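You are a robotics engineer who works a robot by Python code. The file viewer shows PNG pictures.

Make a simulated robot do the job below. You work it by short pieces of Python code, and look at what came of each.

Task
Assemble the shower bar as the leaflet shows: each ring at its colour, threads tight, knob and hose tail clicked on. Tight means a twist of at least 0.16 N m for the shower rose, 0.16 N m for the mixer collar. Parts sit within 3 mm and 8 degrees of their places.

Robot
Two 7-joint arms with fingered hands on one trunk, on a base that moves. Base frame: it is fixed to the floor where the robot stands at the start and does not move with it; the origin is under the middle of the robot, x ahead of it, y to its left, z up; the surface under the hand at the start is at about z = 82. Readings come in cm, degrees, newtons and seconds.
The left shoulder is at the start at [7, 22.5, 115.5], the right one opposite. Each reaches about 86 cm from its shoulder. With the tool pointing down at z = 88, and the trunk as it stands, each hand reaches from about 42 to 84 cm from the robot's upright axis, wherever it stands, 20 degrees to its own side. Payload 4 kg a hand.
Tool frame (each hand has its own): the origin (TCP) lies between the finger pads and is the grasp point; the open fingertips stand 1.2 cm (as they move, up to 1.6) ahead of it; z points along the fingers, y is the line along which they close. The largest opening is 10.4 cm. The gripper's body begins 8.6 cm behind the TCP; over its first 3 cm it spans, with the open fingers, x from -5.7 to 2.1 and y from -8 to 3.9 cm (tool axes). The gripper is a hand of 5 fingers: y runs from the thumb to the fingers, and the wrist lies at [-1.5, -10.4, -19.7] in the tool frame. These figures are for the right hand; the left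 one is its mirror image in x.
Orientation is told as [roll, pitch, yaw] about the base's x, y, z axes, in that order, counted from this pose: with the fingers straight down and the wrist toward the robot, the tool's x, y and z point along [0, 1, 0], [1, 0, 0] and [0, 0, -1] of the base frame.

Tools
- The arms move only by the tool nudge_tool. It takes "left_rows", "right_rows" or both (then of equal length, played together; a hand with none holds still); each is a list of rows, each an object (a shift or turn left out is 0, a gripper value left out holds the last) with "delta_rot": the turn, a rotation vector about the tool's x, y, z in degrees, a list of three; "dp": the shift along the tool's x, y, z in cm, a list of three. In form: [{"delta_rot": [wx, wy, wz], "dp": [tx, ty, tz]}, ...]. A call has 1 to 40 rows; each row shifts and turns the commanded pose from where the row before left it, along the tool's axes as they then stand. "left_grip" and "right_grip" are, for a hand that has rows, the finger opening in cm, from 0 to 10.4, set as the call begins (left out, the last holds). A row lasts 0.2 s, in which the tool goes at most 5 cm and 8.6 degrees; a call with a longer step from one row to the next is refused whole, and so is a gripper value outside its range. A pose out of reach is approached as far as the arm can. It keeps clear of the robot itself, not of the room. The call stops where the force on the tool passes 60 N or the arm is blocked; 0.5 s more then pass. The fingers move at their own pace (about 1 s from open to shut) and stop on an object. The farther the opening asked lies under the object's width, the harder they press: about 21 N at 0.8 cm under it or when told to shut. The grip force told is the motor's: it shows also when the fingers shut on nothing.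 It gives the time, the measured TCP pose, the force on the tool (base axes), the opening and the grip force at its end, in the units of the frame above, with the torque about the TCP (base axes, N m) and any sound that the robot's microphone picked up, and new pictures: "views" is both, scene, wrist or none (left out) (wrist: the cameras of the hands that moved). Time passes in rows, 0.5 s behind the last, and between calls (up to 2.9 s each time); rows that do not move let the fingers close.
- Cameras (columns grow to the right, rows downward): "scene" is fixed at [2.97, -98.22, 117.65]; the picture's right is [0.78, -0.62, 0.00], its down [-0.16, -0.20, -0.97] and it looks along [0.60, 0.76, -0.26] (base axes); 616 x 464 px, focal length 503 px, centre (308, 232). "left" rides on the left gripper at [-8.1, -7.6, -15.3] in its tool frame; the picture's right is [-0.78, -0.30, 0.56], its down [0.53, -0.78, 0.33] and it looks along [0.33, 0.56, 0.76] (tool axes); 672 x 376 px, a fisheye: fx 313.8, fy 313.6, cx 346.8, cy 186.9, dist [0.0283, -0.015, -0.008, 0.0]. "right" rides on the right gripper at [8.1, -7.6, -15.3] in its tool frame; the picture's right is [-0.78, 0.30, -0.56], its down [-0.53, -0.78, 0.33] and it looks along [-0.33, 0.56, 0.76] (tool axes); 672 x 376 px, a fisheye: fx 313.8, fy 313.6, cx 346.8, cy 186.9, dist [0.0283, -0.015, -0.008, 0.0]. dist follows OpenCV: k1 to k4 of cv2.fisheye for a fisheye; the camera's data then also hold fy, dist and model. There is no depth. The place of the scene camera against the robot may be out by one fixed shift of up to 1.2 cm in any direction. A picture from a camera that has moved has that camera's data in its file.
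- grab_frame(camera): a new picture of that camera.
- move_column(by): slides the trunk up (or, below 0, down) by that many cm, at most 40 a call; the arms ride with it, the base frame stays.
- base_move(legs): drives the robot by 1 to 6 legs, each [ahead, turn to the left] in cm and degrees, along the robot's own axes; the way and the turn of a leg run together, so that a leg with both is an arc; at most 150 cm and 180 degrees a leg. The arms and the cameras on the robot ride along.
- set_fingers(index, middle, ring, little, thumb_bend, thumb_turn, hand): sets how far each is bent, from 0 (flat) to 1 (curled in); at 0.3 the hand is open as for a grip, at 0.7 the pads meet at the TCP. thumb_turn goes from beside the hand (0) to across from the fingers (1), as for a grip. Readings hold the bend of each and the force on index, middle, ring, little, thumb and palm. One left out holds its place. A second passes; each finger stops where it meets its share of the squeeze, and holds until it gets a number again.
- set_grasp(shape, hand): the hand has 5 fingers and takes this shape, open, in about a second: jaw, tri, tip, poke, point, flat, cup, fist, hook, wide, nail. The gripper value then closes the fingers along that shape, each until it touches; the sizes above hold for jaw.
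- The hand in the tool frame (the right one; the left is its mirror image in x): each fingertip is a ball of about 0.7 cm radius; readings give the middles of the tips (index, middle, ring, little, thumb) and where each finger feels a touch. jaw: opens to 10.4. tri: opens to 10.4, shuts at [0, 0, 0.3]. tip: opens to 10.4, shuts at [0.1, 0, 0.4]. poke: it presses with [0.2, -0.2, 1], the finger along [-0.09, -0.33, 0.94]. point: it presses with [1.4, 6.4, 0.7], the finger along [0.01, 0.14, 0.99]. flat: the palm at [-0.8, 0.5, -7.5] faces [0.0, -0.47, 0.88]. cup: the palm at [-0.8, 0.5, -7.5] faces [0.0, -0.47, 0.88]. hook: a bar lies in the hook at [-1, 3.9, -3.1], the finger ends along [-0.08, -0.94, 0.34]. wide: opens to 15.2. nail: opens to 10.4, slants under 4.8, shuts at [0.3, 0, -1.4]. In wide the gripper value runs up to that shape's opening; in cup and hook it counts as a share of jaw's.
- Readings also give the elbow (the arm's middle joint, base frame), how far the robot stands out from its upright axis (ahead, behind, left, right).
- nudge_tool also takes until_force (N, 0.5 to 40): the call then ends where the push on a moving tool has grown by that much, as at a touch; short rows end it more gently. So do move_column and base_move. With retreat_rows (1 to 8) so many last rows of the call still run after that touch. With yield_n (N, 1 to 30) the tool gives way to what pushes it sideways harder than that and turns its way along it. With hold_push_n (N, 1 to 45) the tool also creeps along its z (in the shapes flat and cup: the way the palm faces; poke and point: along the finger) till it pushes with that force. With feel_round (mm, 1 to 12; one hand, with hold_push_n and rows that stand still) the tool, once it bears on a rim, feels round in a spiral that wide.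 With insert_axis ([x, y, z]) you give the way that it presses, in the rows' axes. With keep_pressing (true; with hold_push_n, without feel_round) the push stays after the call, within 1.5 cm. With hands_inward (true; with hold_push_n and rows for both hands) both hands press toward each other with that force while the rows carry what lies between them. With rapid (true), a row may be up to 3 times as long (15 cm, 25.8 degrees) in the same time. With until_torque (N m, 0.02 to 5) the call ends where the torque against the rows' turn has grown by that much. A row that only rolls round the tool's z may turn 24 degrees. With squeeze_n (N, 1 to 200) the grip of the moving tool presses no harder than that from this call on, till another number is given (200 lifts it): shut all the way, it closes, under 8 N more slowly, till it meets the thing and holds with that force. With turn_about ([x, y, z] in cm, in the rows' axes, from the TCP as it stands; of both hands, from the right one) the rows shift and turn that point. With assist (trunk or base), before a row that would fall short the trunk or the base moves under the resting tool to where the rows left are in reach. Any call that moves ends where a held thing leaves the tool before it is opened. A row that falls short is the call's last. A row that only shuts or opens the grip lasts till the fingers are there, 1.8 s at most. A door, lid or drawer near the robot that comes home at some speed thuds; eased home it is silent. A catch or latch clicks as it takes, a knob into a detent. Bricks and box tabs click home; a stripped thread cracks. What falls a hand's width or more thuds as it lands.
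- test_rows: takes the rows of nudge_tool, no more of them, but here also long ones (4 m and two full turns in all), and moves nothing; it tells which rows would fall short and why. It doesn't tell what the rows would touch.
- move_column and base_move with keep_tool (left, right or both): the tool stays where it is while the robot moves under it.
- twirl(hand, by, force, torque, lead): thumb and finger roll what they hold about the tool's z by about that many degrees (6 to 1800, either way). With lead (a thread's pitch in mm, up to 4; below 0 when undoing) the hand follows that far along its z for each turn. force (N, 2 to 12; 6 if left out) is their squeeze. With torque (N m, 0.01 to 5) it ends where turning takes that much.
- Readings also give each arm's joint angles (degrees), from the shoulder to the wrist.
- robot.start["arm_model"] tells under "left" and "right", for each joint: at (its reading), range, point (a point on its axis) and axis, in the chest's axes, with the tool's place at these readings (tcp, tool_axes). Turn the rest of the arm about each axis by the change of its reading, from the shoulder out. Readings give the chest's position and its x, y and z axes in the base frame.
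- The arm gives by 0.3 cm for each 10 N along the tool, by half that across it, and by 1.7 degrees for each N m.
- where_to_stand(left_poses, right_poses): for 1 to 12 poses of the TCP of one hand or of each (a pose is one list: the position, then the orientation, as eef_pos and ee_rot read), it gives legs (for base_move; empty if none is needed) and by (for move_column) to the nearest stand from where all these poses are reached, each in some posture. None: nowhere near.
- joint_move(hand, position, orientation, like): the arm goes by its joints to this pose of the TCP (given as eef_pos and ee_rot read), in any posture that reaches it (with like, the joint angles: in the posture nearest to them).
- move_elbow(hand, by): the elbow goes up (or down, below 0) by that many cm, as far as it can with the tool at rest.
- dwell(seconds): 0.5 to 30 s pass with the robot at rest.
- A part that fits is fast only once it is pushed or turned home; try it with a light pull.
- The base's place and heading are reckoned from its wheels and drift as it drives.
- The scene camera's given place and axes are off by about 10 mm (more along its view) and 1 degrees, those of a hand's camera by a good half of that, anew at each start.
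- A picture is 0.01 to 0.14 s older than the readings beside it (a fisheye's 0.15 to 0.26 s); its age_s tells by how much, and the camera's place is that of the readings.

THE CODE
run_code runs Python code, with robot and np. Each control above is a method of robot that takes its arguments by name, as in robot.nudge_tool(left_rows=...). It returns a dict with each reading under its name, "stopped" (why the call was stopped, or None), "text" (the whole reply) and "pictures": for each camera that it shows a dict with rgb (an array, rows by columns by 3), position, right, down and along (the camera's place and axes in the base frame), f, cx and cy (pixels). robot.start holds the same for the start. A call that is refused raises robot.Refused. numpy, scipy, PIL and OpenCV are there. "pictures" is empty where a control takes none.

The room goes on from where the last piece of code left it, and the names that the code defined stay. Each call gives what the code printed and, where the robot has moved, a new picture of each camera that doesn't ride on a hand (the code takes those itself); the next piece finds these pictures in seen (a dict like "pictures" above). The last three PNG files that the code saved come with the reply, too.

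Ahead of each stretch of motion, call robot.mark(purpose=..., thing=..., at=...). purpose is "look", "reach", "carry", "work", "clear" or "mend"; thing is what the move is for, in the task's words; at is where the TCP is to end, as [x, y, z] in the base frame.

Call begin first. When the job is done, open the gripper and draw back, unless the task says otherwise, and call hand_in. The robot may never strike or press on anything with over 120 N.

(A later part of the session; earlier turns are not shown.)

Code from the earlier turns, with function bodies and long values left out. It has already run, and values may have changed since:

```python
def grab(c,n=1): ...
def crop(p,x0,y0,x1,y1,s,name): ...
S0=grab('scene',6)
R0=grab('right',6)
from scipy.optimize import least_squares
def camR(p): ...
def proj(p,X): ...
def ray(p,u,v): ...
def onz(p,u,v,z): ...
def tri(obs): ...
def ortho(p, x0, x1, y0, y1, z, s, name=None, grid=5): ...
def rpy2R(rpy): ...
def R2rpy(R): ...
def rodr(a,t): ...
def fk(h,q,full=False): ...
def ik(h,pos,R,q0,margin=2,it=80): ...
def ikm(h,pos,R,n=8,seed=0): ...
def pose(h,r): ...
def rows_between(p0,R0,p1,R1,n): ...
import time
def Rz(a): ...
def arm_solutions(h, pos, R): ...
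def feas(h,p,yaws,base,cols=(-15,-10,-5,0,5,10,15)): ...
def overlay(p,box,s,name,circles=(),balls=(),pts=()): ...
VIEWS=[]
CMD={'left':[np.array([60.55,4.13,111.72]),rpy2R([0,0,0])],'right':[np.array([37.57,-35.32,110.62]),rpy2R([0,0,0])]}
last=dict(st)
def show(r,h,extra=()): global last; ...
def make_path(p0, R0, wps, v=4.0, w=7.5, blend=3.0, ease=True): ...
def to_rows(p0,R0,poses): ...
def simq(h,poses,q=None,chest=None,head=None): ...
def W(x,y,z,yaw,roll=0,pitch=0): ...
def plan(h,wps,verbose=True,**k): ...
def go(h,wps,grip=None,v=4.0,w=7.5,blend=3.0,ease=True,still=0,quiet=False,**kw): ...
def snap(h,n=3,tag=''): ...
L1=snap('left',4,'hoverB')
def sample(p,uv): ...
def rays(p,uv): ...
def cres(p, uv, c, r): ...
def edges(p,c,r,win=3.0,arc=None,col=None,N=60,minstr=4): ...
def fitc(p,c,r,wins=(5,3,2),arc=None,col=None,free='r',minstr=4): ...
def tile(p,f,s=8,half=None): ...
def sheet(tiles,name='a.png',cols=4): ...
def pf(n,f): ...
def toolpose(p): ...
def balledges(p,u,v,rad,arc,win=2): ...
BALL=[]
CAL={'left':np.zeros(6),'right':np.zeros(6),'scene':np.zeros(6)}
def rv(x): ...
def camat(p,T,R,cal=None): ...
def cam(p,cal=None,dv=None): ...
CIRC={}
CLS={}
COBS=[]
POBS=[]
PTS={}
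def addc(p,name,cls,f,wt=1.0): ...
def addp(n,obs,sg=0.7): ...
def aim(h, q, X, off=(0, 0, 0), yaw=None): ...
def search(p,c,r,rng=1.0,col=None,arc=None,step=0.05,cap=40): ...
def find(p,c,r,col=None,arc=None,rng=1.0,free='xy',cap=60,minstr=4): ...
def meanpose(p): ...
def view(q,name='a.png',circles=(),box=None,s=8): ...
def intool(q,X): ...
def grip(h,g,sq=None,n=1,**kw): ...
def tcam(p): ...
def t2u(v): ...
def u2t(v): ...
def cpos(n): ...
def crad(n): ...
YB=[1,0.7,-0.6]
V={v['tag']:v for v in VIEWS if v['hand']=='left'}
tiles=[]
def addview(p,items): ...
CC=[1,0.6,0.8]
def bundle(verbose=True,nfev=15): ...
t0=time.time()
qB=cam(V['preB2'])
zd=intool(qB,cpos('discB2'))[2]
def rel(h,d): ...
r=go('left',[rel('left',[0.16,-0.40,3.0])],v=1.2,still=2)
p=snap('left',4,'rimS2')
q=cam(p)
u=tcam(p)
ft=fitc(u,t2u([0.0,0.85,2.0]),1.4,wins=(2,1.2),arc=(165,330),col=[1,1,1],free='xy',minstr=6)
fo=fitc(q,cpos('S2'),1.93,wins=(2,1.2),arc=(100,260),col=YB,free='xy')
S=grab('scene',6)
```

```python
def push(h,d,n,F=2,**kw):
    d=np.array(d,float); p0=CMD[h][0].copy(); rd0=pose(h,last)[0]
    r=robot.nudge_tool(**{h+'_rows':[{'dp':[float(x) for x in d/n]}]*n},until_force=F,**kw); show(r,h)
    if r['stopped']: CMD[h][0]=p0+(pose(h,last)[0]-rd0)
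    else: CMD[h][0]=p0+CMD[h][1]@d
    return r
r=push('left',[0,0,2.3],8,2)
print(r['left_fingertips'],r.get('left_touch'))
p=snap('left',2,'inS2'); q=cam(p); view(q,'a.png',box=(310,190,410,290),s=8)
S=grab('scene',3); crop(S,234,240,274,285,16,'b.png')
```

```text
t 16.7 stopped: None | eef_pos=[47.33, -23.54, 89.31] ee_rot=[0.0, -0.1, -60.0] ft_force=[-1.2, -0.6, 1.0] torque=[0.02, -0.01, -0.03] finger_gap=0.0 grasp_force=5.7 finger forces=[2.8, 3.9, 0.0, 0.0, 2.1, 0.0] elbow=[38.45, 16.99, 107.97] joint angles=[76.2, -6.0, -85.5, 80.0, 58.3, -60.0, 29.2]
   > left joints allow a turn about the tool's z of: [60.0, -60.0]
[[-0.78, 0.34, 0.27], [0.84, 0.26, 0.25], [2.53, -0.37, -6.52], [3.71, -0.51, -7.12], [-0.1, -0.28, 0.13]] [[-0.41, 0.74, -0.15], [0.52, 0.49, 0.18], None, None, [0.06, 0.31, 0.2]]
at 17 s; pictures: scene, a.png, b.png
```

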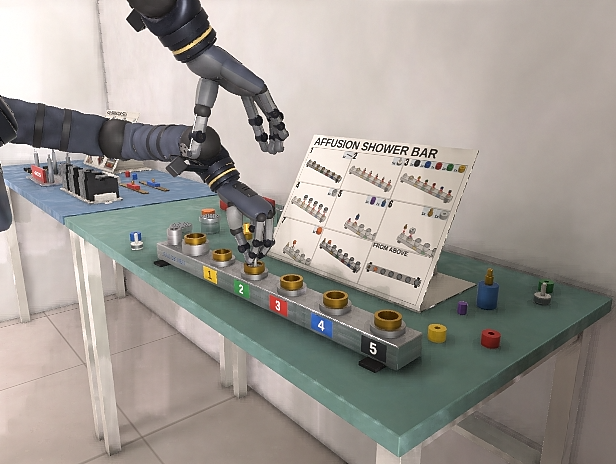

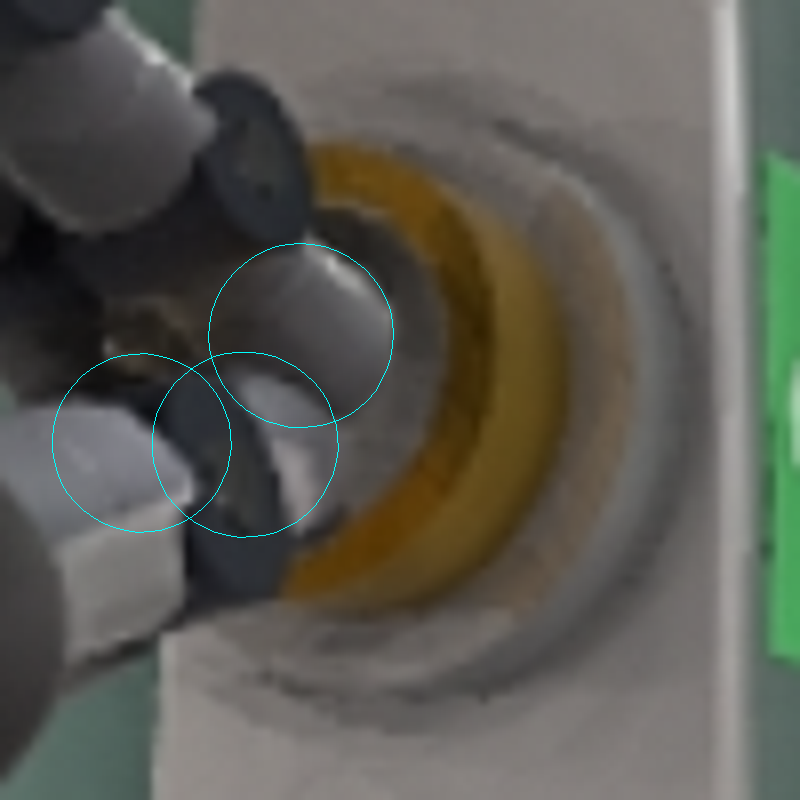

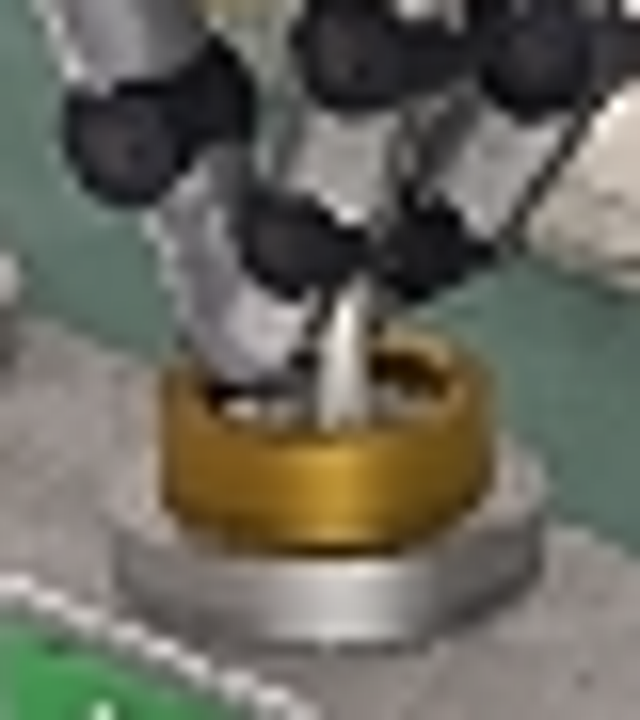

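```python
robot.mark(purpose='clear',thing='stem',at=(CMD['left'][0]+[0,0,5]).tolist())
r=grip('left',3.0)
p=snap('left',2,'relS2'); q=cam(p); view(q,'a.png',box=(300,180,420,300),s=8)
S=grab('scene',3); crop(S,234,240,274,285,16,'b.png')
```

```text
t 18.0 stopped: None | eef_pos=[47.27, -23.5, 89.31] ee_rot=[-0.1, -0.3, -60.1] ft_force=[0.2, -0.4, 2.5] torque=[-0.08, -0.02, 0.04] finger_gap=3.45 grasp_force=0.1 finger forces=[0.0, 3.0, 0.0, 0.1, 0.0, 0.0] elbow=[38.45, 16.99, 107.97] joint angles=[76.3, -5.9, -85.5, 80.1, 58.3, -59.9, 29.3] fingertips=[[-0.88, 2.51, 0.38], [0.74, 2.7, 0.5], [2.54, -0.78, -5.61], [3.55, -0.82, -6.2], [0.06, -2.27, 0.3]]
   > left joints allow a turn about the tool's z of: [60.0, -60.0]
at 18 s; pictures: scene, a.png, b.png
```

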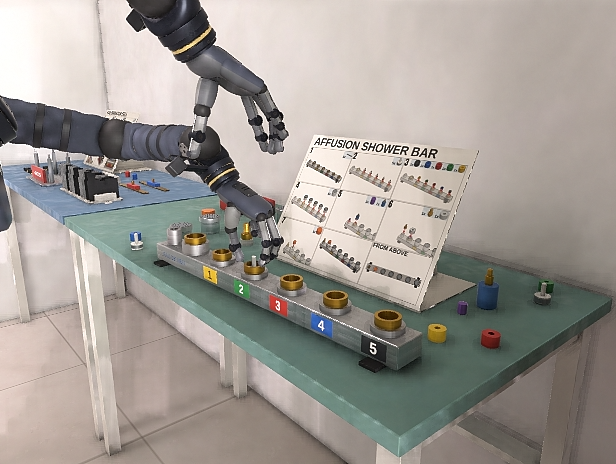

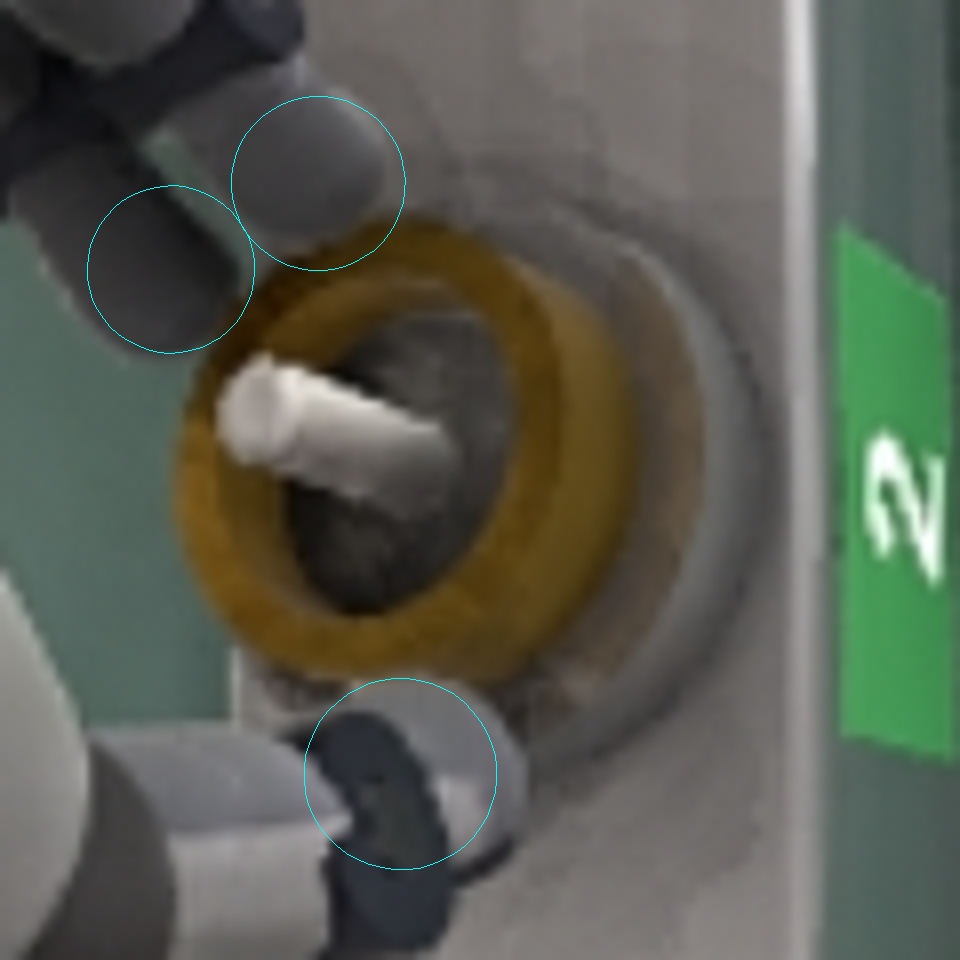

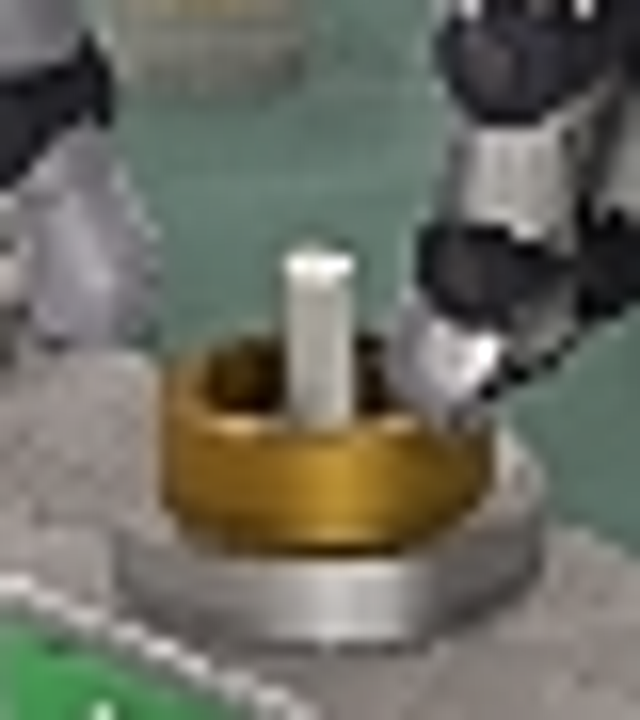

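```python
c=CMD['left'][0]
r=go('left',[W(c[0],c[1],94.5,-60)])
robot.mark(purpose='reach',thing='stem',at=[70.3,2.2,85.2])
r=robot.set_grasp(shape='tip',hand='left'); show(r,'left',['fingertips'])
_=plan('left',[W(54,-4,95,-66),W(64,3,94,-72),W(70.3,2.4,90,-75)])
```

```text
t 18.9 stopped: None | eef_pos=[47.34, -23.47, 94.39] ee_rot=[-0.1, -0.2, -60.1] ft_force=[0.3, 1.3, 0.3] torque=[-0.03, 0.03, -0.03] finger_gap=3.04 grasp_force=0.0 finger forces=[0.1, 0.0, 0.0, 0.0, 0.0, 0.0] elbow=[39.37, 17.36, 111.68] joint angles=[83.7, -5.7, -84.8, 81.3, 65.1, -61.7, 30.3]
   > left joints allow a turn about the tool's z of: [60.0, -60.0]
t 19.8 stopped: None | eef_pos=[47.32, -23.52, 94.39] ee_rot=[-0.2, -0.2, -60.1] ft_force=[-0.6, 0.0, -0.5] torque=[0.0, -0.01, 0.0] finger_gap=9.49 grasp_force=0.1 finger forces=[0.0, 0.0, 0.0, 0.0, 0.1, 0.1] elbow=[39.65, 16.96, 111.98] joint angles=[83.7, -5.8, -84.8, 81.2, 65.1, -61.8, 30.2] fingertips=[[-0.06, 5.58, 0.29], [0.98, -0.29, -4.45], [2.54, -0.78, -5.61], [3.55, -0.82, -6.2], [0.01, -5.9, 0.26]]
rows 12 maxerr 0.01 min elbow z 110.1 end q [ 81.   4. -72.  28. 102. -68. -59.] elbow [ 40.  23. 111.]
every row is in reach
at 20 s; pictures: scene
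```

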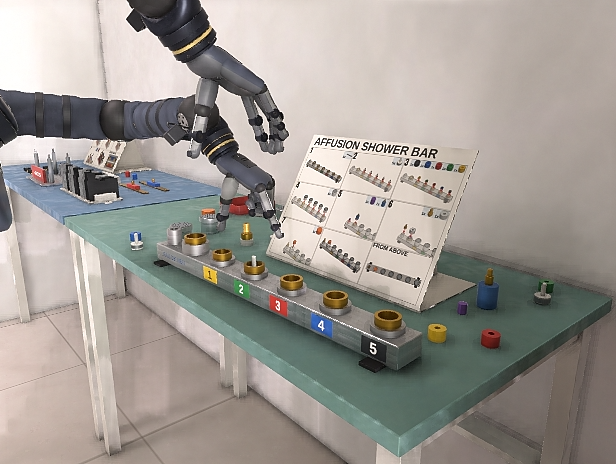

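```python
pS2=snap('left',3,'aboveS2')
r=go('left',[W(54,-4,95,-66),W(64,3,94,-72),W(70.3,2.4,90,-75)],grip=2.6,still=2); print(r['left_fingertips'])
p=snap('left',3,'hoverC'); q=cam(p)
f=find(q,cpos('discC'),1.4,[1,1,1]); pf('disc',f); print('in tool',intool(q,f['c']),q['T'],p['cmd'][0])
overlay(q,(0,0,672,376),2.2,'a.png',circles=[(f['c'],1.4)],balls=[(q['T']+q['R']@np.array(q['tips'][i]),0.7) for i in (0,4)])
ortho(q,55,100,-50,15,81.85,16,'b.png')
```

```text
t 26.5 stopped: None | eef_pos=[70.46, 2.47, 89.98] ee_rot=[0.1, 0.0, -75.2] ft_force=[0.1, -0.6, -0.1] torque=[0.01, 0.01, -0.02] finger_gap=2.53 grasp_force=0.1 finger forces=[0.0, 0.0, 0.0, 0.0, 0.0, 0.1] elbow=[39.77, 22.66, 110.67] joint angles=[80.0, 3.1, -69.3, 25.9, 99.1, -68.9, -60.4]
   > left joints allow a turn about the tool's z of: [0.0, -130.0]
[[-0.02, 1.97, 0.37], [0.91, -0.44, -4.7], [2.56, -0.72, -5.54], [3.54, -0.82, -6.21], [0.02, -2.13, 0.35]]
disc [70.22  2.05 83.07] r 1.400 56/56 rms 0.23
in tool [-0.29  0.34  6.9 ] [70.41  2.46 89.97] [70.3  2.4 90. ]
at 27 s; pictures: scene, a.png, b.png
```

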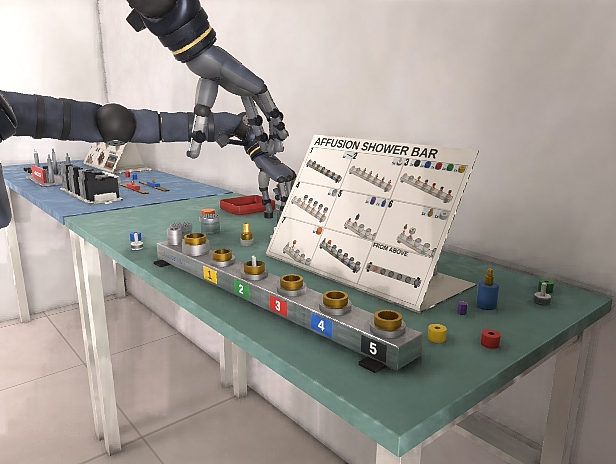

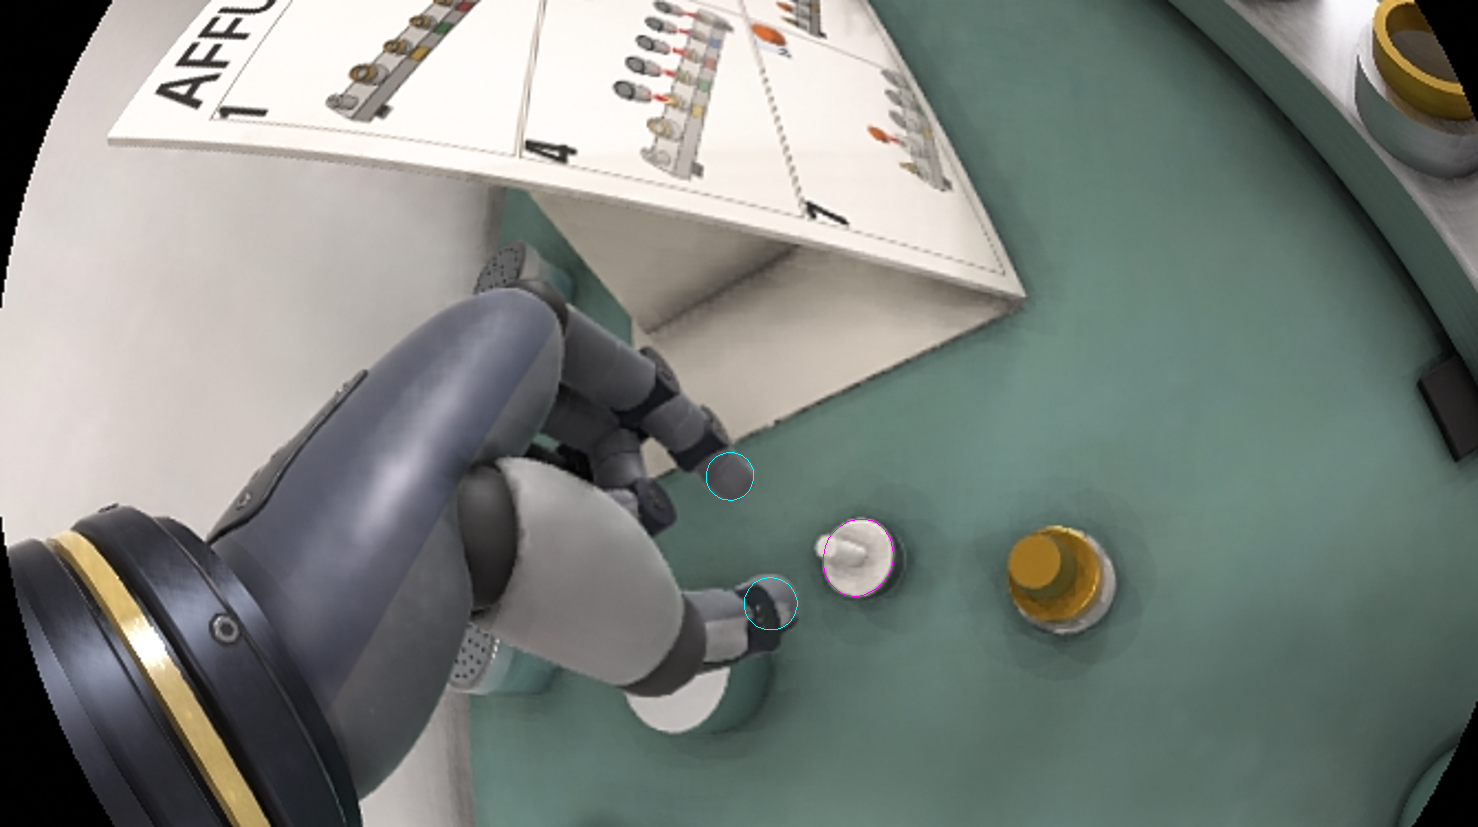

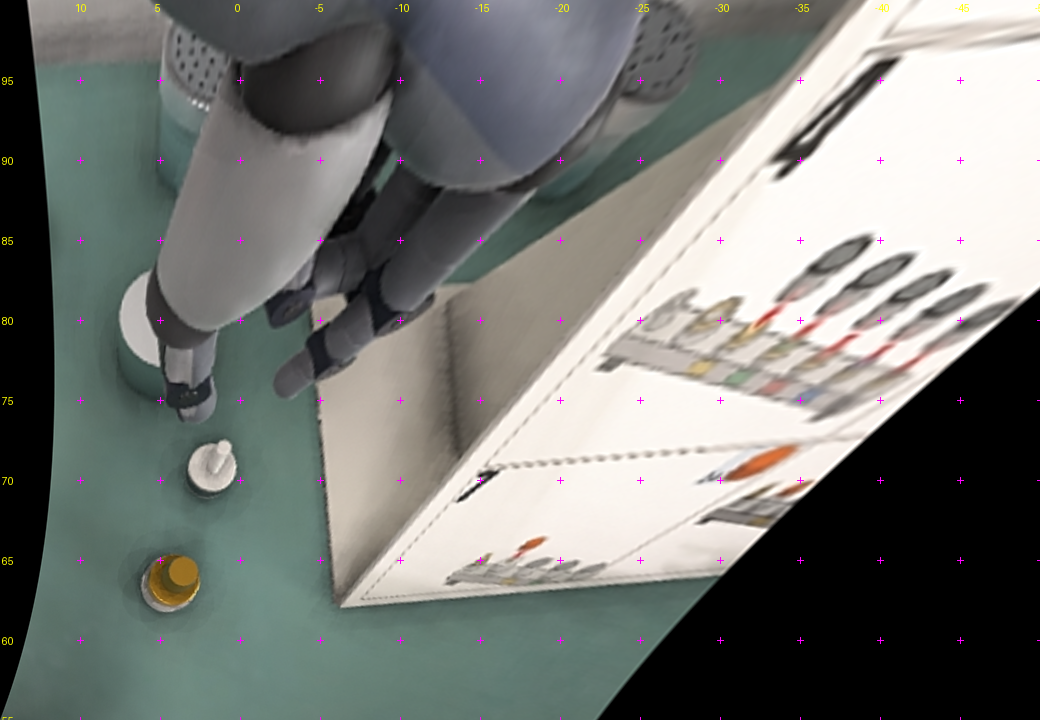

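```python
addc(p,'discC','disc',f)
tp,R=aim('left',q,[*f['c'][:2],85.2],(0,-0.05,0))
r=go('left',[(tp+[0,0,2],R),(tp,R)],v=2,blend=1,still=2)
p=snap('left',3,'preC'); q=cam(p)
f=find(q,f['c'],1.4,[1,1,1]); pf('disc',f); print('in tool',intool(q,f['c']),q['T'],p['cmd'][0])
fp=find(q,[*f['c'][:2],85.45],0.39,[1,1,1],rng=0.25); print('pin in tool',intool(q,fp['c']))
def view(q,name='a.png',circles=(),box=None,s=8,tips=(0,4)):
    box=box or ((300,185,410,295) if q['hand']=='left' else (284,185,394,295))
    return overlay(q,box,s,name,circles=circles,balls=[(q['T']+q['R']@np.array(q['tips'][i]),0.7) for i in tips])
view(q,circles=[(f['c'],1.4),(fp['c'],0.39)])
```

```text
t 28.0 stopped: None | eef_pos=[70.3, 1.84, 85.32] ee_rot=[0.1, 0.0, -75.2] ft_force=[-0.3, -0.6, -0.6] torque=[-0.01, -0.01, -0.01] finger_gap=2.53 grasp_force=0.1 finger forces=[0.1, 0.0, 0.0, 0.0, 0.1, 0.1] elbow=[39.42, 20.55, 108.79] joint angles=[76.6, -0.3, -68.1, 19.7, 98.3, -65.9, -65.4]
   > left joints allow a turn about the tool's z of: [0.0, -130.0]
disc [70.18  2.22 83.07] r 1.400 39/46 rms 0.32
in tool [ 0.02 -0.32  2.15] [70.24  1.91 85.22] [70.13  1.94 85.23]
pin in tool [-0.05 -0.41 -0.23]
at 28 s; pictures: scene, a.png
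```

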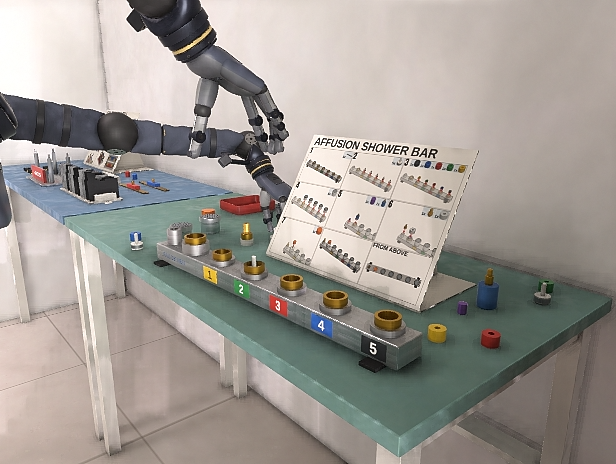

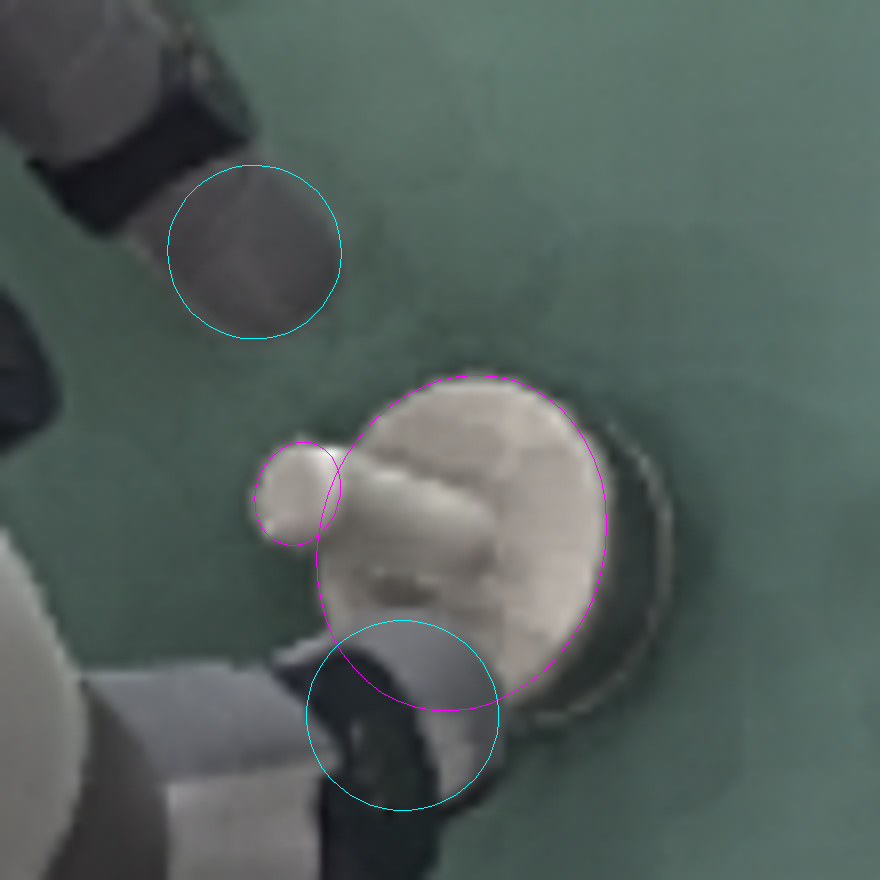

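```python
def close(h,d=(0,0,0),sq=6,n=1,g=0):
    rows=[{'dp':[float(x) for x in d]}]+[{'dp':[0,0,0]}]*n if np.linalg.norm(d)>0 else [{'dp':[0,0,0]}]
    r=robot.nudge_tool(**{h+'_rows':rows,h+'_grip':g},squeeze_n=sq); CMD[h][0]=CMD[h][0]+CMD[h][1]@np.array(d,float); show(r,h,['fingertips','touch']); return r
r=close('left',(0,-0.27,0),6,n=5)
p=snap('left',3,'gripC'); q=cam(p); u=tcam(p)
ft=find(u,t2u([0.0,-0.05,2.15]),1.4,[1,1,1],arc=(165,330),rng=0.5); pf('top',ft); print(u2t(ft['c']))
view(q,circles=[(q['T']+q['R']@u2t(ft['c']),1.4)])
```

```text
t 29.7 stopped: None | eef_pos=[70.11, 2.12, 85.18] ee_rot=[0.1, 0.0, -75.2] ft_force=[0.6, 0.2, -0.5] torque=[0.01, 0.04, 0.02] finger_gap=0.35 grasp_force=5.7 finger forces=[5.8, 0.1, 0.1, 0.1, 5.8, 0.0] elbow=[39.19, 21.1, 108.73] joint angles=[76.1, 1.2, -68.3, 22.5, 97.9, -65.8, -64.1] fingertips=[[-0.04, 0.79, 0.47], [0.87, -0.26, -5.25], [2.54, -0.72, -5.96], [3.63, -0.78, -6.57], [-0.04, -1.08, 0.29]] touch=[[-0.11, 0.17, 0.34], None, None, None, [-0.01, -0.48, 0.32]]
   > left joints allow a turn about the tool's z of: [0.0, -130.0]
top [-0.22 -0.01 -2.15] r 1.400 23/27 rms 0.37
[-0.01 -0.22  2.15]
at 30 s; pictures: scene, a.png
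```

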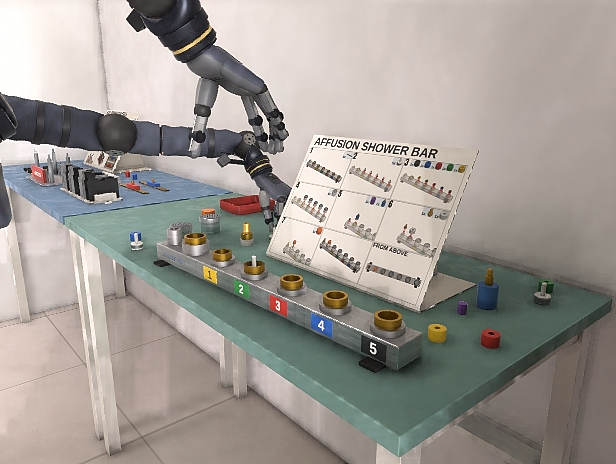

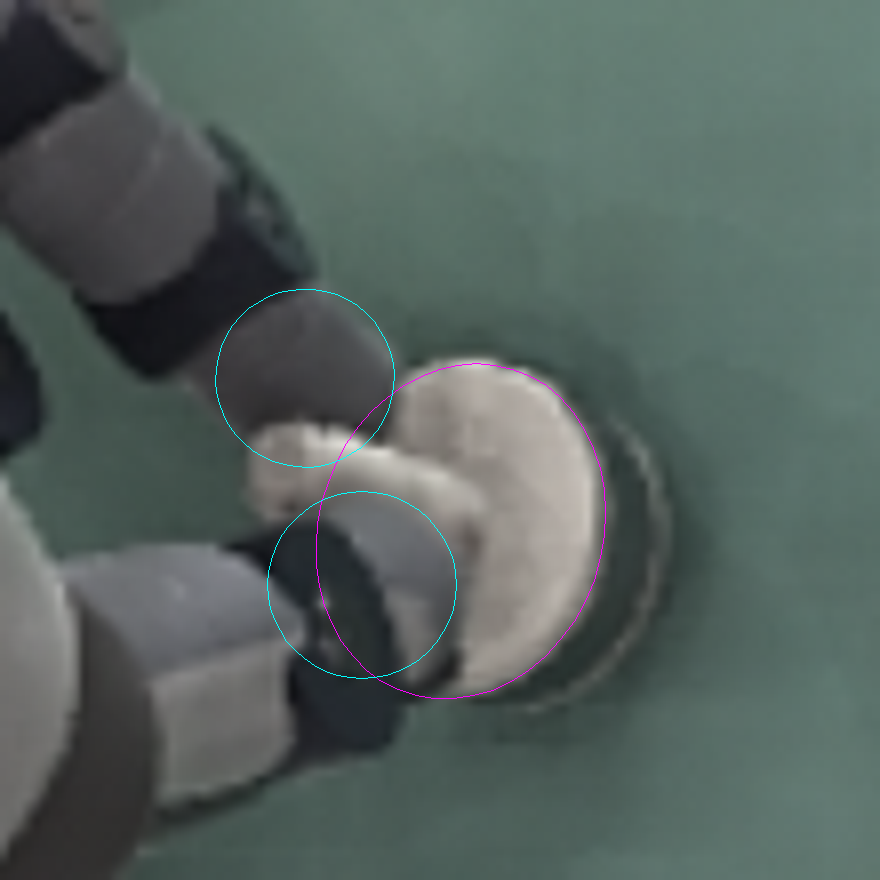

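```python
robot.mark(purpose='carry',thing='stem',at=[46.6,-14.4,89.3])
c=CMD['left'][0]
tgt=np.r_[CIRC['S1'][0],92.8]-rpy2R([0,0,-55])@[0,-0.2,0]
r=go('left',[W(c[0]-0.5,c[1],93,-75),W(55,-5,95,-63),W(tgt[0],tgt[1],94.3,-55),W(*tgt,-55)],still=2,blend=2); print(r['left_fingertips'],r.get('left_touch'))
def az(q,X):
    d=q['position']-np.array(X); return np.degrees(np.arctan2(d[1],d[0]))
def held(p,z,r_,col,guess=(0,0),half=80,rng=0.5,minstr=4):
    u=tcam(p); a=az(u,t2u([0,0,z])); a+=15 if p['hand']=='left' else -15
    f=find(u,t2u([*guess,z]),r_,col,arc=(a-half,a+half),rng=rng,minstr=minstr); f['t']=u2t(f['c']); f['u']=u; return f
def sockfit(q,c,ri=1.445,half=85,rng=0.5):
    a=az(q,c); return find(q,c,ri,[-0.6,-0.35,0.7],arc=(a-half,a+half),rng=rng,minstr=2)
p=snap('left',4,'overS1'); q=cam(p)
ft=held(p,2.15,1.4,[1,1,1],(0,-0.2)); pf('disc',ft); fi=sockfit(q,cpos('S1')); pf('S1',fi); print(ft['t'],intool(q,fi['c']),intool(q,cpos('S1')))
sheet([tile(ft['u'],ft,half=45),tile(q,fi,half=45)])
S=grab('scene',4); crop(S,200,220,245,272,16,'b.png')
```

```text
t 32.6 stopped: None | eef_pos=[46.54, -14.42, 92.86] ee_rot=[0.2, 0.1, -55.2] ft_force=[0.9, -0.4, 0.6] torque=[0.02, -0.01, 0.0] finger_gap=0.33 grasp_force=5.5 finger forces=[6.1, 0.0, 0.0, 0.0, 6.1, 0.0] elbow=[39.41, 25.61, 111.23] joint angles=[82.5, 9.4, -87.1, 99.4, 60.5, -63.1, 39.3]
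   > left joints allow a turn about the tool's z of: [110.0, -110.0]
[[-0.04, 0.79, 0.47], [0.93, -0.22, -5.79], [2.46, -0.41, -6.48], [3.6, -0.51, -7.1], [-0.04, -1.08, 0.29]] [[-0.08, 0.22, 0.37], None, None, None, [-0.02, -0.52, 0.28]]
disc [-0.19 -0.05 -2.15] r 1.400 26/26 rms 0.22
S1 [ 46.65 -14.31  87.92] r 1.445 28/28 rms 0.09
[-0.05 -0.19  2.15] [ 0.08 -0.09  4.88] [ 0.04 -0.19  4.88]
at 33 s; pictures: scene, a.png, b.png
```

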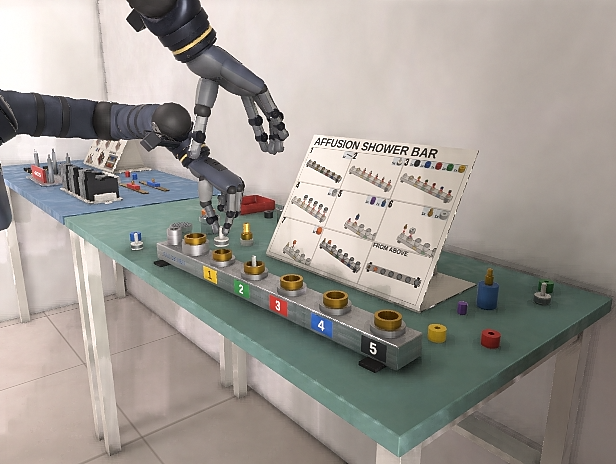

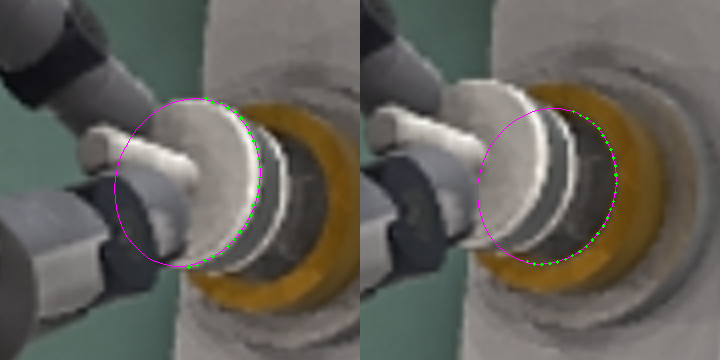

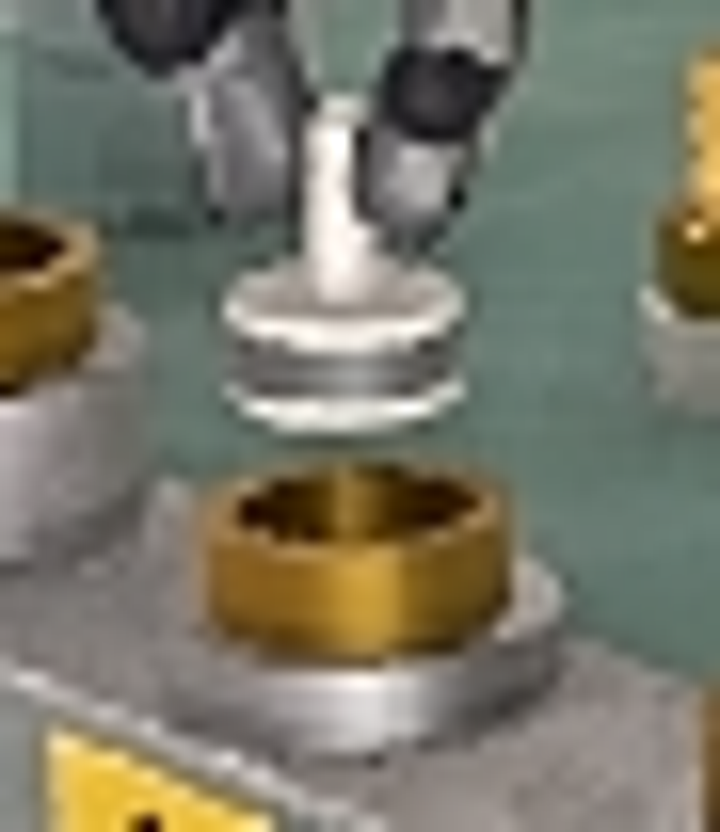

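```python
def insert(h,dxy,first,total,F=2,step=0.35,**kw):
    n=max(1,int(np.ceil((total-first)/step)))
    rows=[{'dp':[float(dxy[0]),float(dxy[1]),first*0.5]},{'dp':[0,0,first*0.5]}]+[{'dp':[0,0,(total-first)/n]}]*n
    p0=CMD[h][0].copy(); z0=pose(h,last)[0][2]
    r=robot.nudge_tool(**{h+'_rows':rows},until_force=F,**kw); show(r,h,['touch'])
    dz=(z0-pose(h,last)[0][2]) if r['stopped'] else total
    CMD[h][0]=p0+CMD[h][1]@[dxy[0],dxy[1],dz]; print('went down',round(dz,2),'of',total); return r
r=insert('left',(0.10,0.08),1.0,3.5)
p=snap('left',2,'inS1'); q=cam(p); view(q,'a.png')
S=grab('scene',3); crop(S,200,220,245,272,12,'b.png')
```

```text
t 35.1 stopped: None | eef_pos=[46.79, -14.35, 89.39] ee_rot=[0.1, 0.0, -55.2] ft_force=[-0.1, 0.4, -0.9] torque=[-0.02, 0.0, 0.01] finger_gap=0.35 grasp_force=6.2 finger forces=[6.0, 0.1, 0.1, 0.1, 6.0, 0.0] elbow=[39.38, 26.06, 109.42] joint angles=[80.2, 9.6, -90.0, 98.3, 57.5, -59.9, 39.7] touch=[[-0.14, 0.19, 0.38], None, None, None, [-0.1, -0.5, 0.33]]
   > left joints allow a turn about the tool's z of: [110.0, -110.0]
went down 3.5 of 3.5
at 35 s; pictures: scene, a.png, b.png
```

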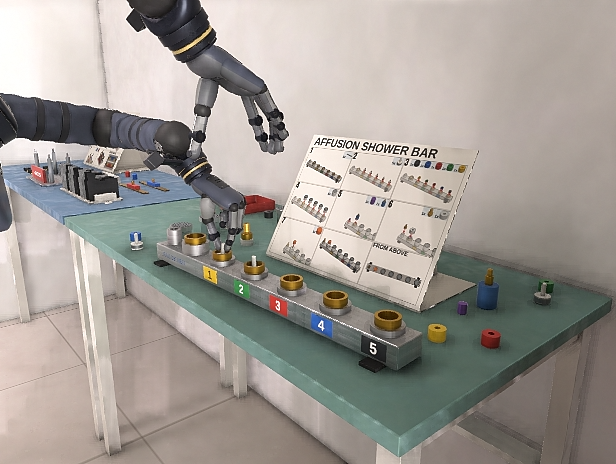

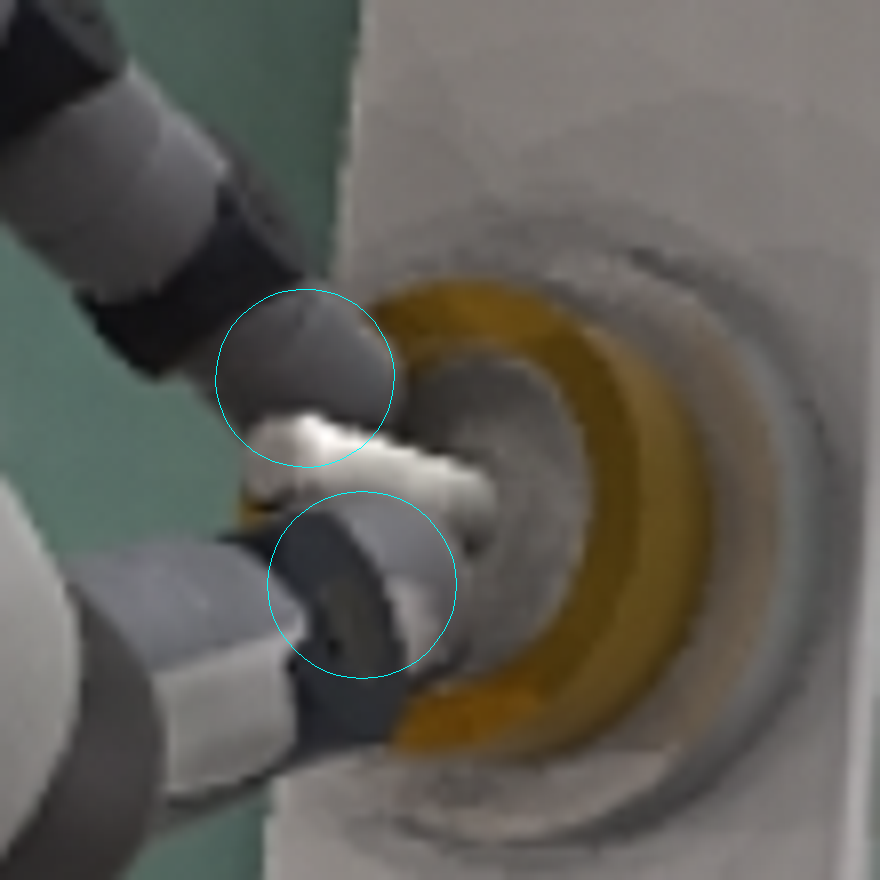

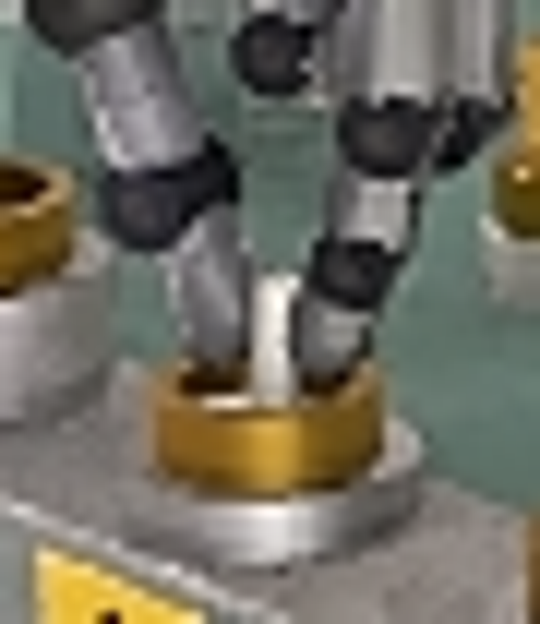

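```python
def release(h,g,up,wait=2,more=(),**k):
    c,R=CMD[h]; poses=make_path(c,R,[(c+[0,0,up],R)]+list(more),**k); rows=to_rows(c,R,poses)
    t=robot.test_rows(**{h+'_rows':rows})['text']
    if 'every row is in reach' not in t: raise RuntimeError(t)
    r=robot.nudge_tool(**{h+'_rows':[{'dp':[0,0,0]}]*wait+rows+[{'dp':[0,0,0]}]*2,h+'_grip':g}); show(r,h); CMD[h]=[poses[-1][0].copy(),poses[-1][1].copy()]; return r
robot.mark(purpose='clear',thing='stem',at=(CMD['left'][0]+[0,0,5]).tolist())
r=release('left',2.6,5.0,wait=3)
p=snap('left',3,'aboveS1'); q=cam(p)
for pp,n in [(q,'S1'),(cam(pS2),'S2')]:
    fo=find(pp,cpos(n),1.93,YB,rng=0.3); 
    f=find(pp,[*fo['c'][:2],89.4],0.39,[1,1,1],rng=0.4); d=rays(pp,proj(pp,f['c'])[None])[0]; o=pp['position']
    t=((fo['c'][:2]-o[:2])@d[:2])/(d[:2]@d[:2]); print(n,fo['c'],'pin top',o+t*d)
overlay(q,(0,0,672,376),2,'a.png')
sc=cam(S0); print('wall foot',onz(sc,126,291,0),onz(sc,250,392,0),onz(sc,340,461,0),onz(sc,60,307,0))
print('table',onz(sc,399,436,81.85),onz(sc,611,297,81.85),onz(sc,64,217,81.85),onz(sc,233,193,81.85))
print('legs',onz(sc,113,455,0),onz(sc,241,397,0))
qr=cam(R0); B=np.array([[5,259],[33,247],[70,258],[95,276],[115,305],[125,340]])
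for z in (15,20,25,30): print(z,[np.linalg.norm(onz(qr,u,v,z)[:2]).round(1) for u,v in B],onz(qr,59,369,z),onz(qr,42,353,z))
```

```text
t 37.5 stopped: None | eef_pos=[46.77, -14.53, 94.51] ee_rot=[0.2, 0.0, -55.2] ft_force=[0.0, 0.3, 0.5] torque=[-0.02, 0.01, -0.01] finger_gap=2.6 grasp_force=0.1 finger forces=[0.0, 0.1, 0.0, 0.1, 0.1, 0.0] elbow=[39.92, 25.66, 112.01] joint angles=[84.5, 9.1, -85.9, 99.1, 62.9, -64.2, 38.8]
   > left joints allow a turn about the tool's z of: [110.0, -110.0]
S1 [ 46.64 -14.15  87.92] pin top [ 46.63 -14.22  89.25]
S2 [ 47.69 -24.3   87.92] pin top [ 47.7  -24.27  89.23]
wall foot [ 90.03 193.38   0.  ] [93.98 56.99  0.  ] [96.84  5.11  0.  ] [ 52.79 192.57   0.  ]
table [ 39.34 -67.18  81.85] [ 99.21 -64.75  81.85] [34.19 59.42 81.85] [91.69 60.71 81.85]
legs [38.37 53.79  0.  ] [89.32 56.23  0.  ]
15 [np.float64(29.0), np.float64(28.2), np.float64(26.9), np.float64(27.2), np.float64(27.4), np.float64(27.4)] [-9.14 -6.93 15.  ] [-8.11  0.58 15.  ]
20 [np.float64(27.1), np.float64(27.2), np.float64(26.8), np.float64(27.6), np.float64(28.0), np.float64(27.9)] [-7.37 -7.84 20.  ] [-6.39 -0.67 20.  ]
25 [np.float64(25.3), np.float64(26.3), np.float64(26.8), np.float64(28.0), np.float64(28.5), np.float64(28.4)] [-5.61 -8.75 25.  ] [-4.67 -1.92 25.  ]
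30 [np.float64(23.6), np.float64(25.5), np.float64(26.9), np.float64(28.4), np.float64(29.1), np.float64(29.0)] [-3.84 -9.66 30.  ] [-2.95 -3.17 30.  ]
at 38 s; pictures: scene, a.png
```

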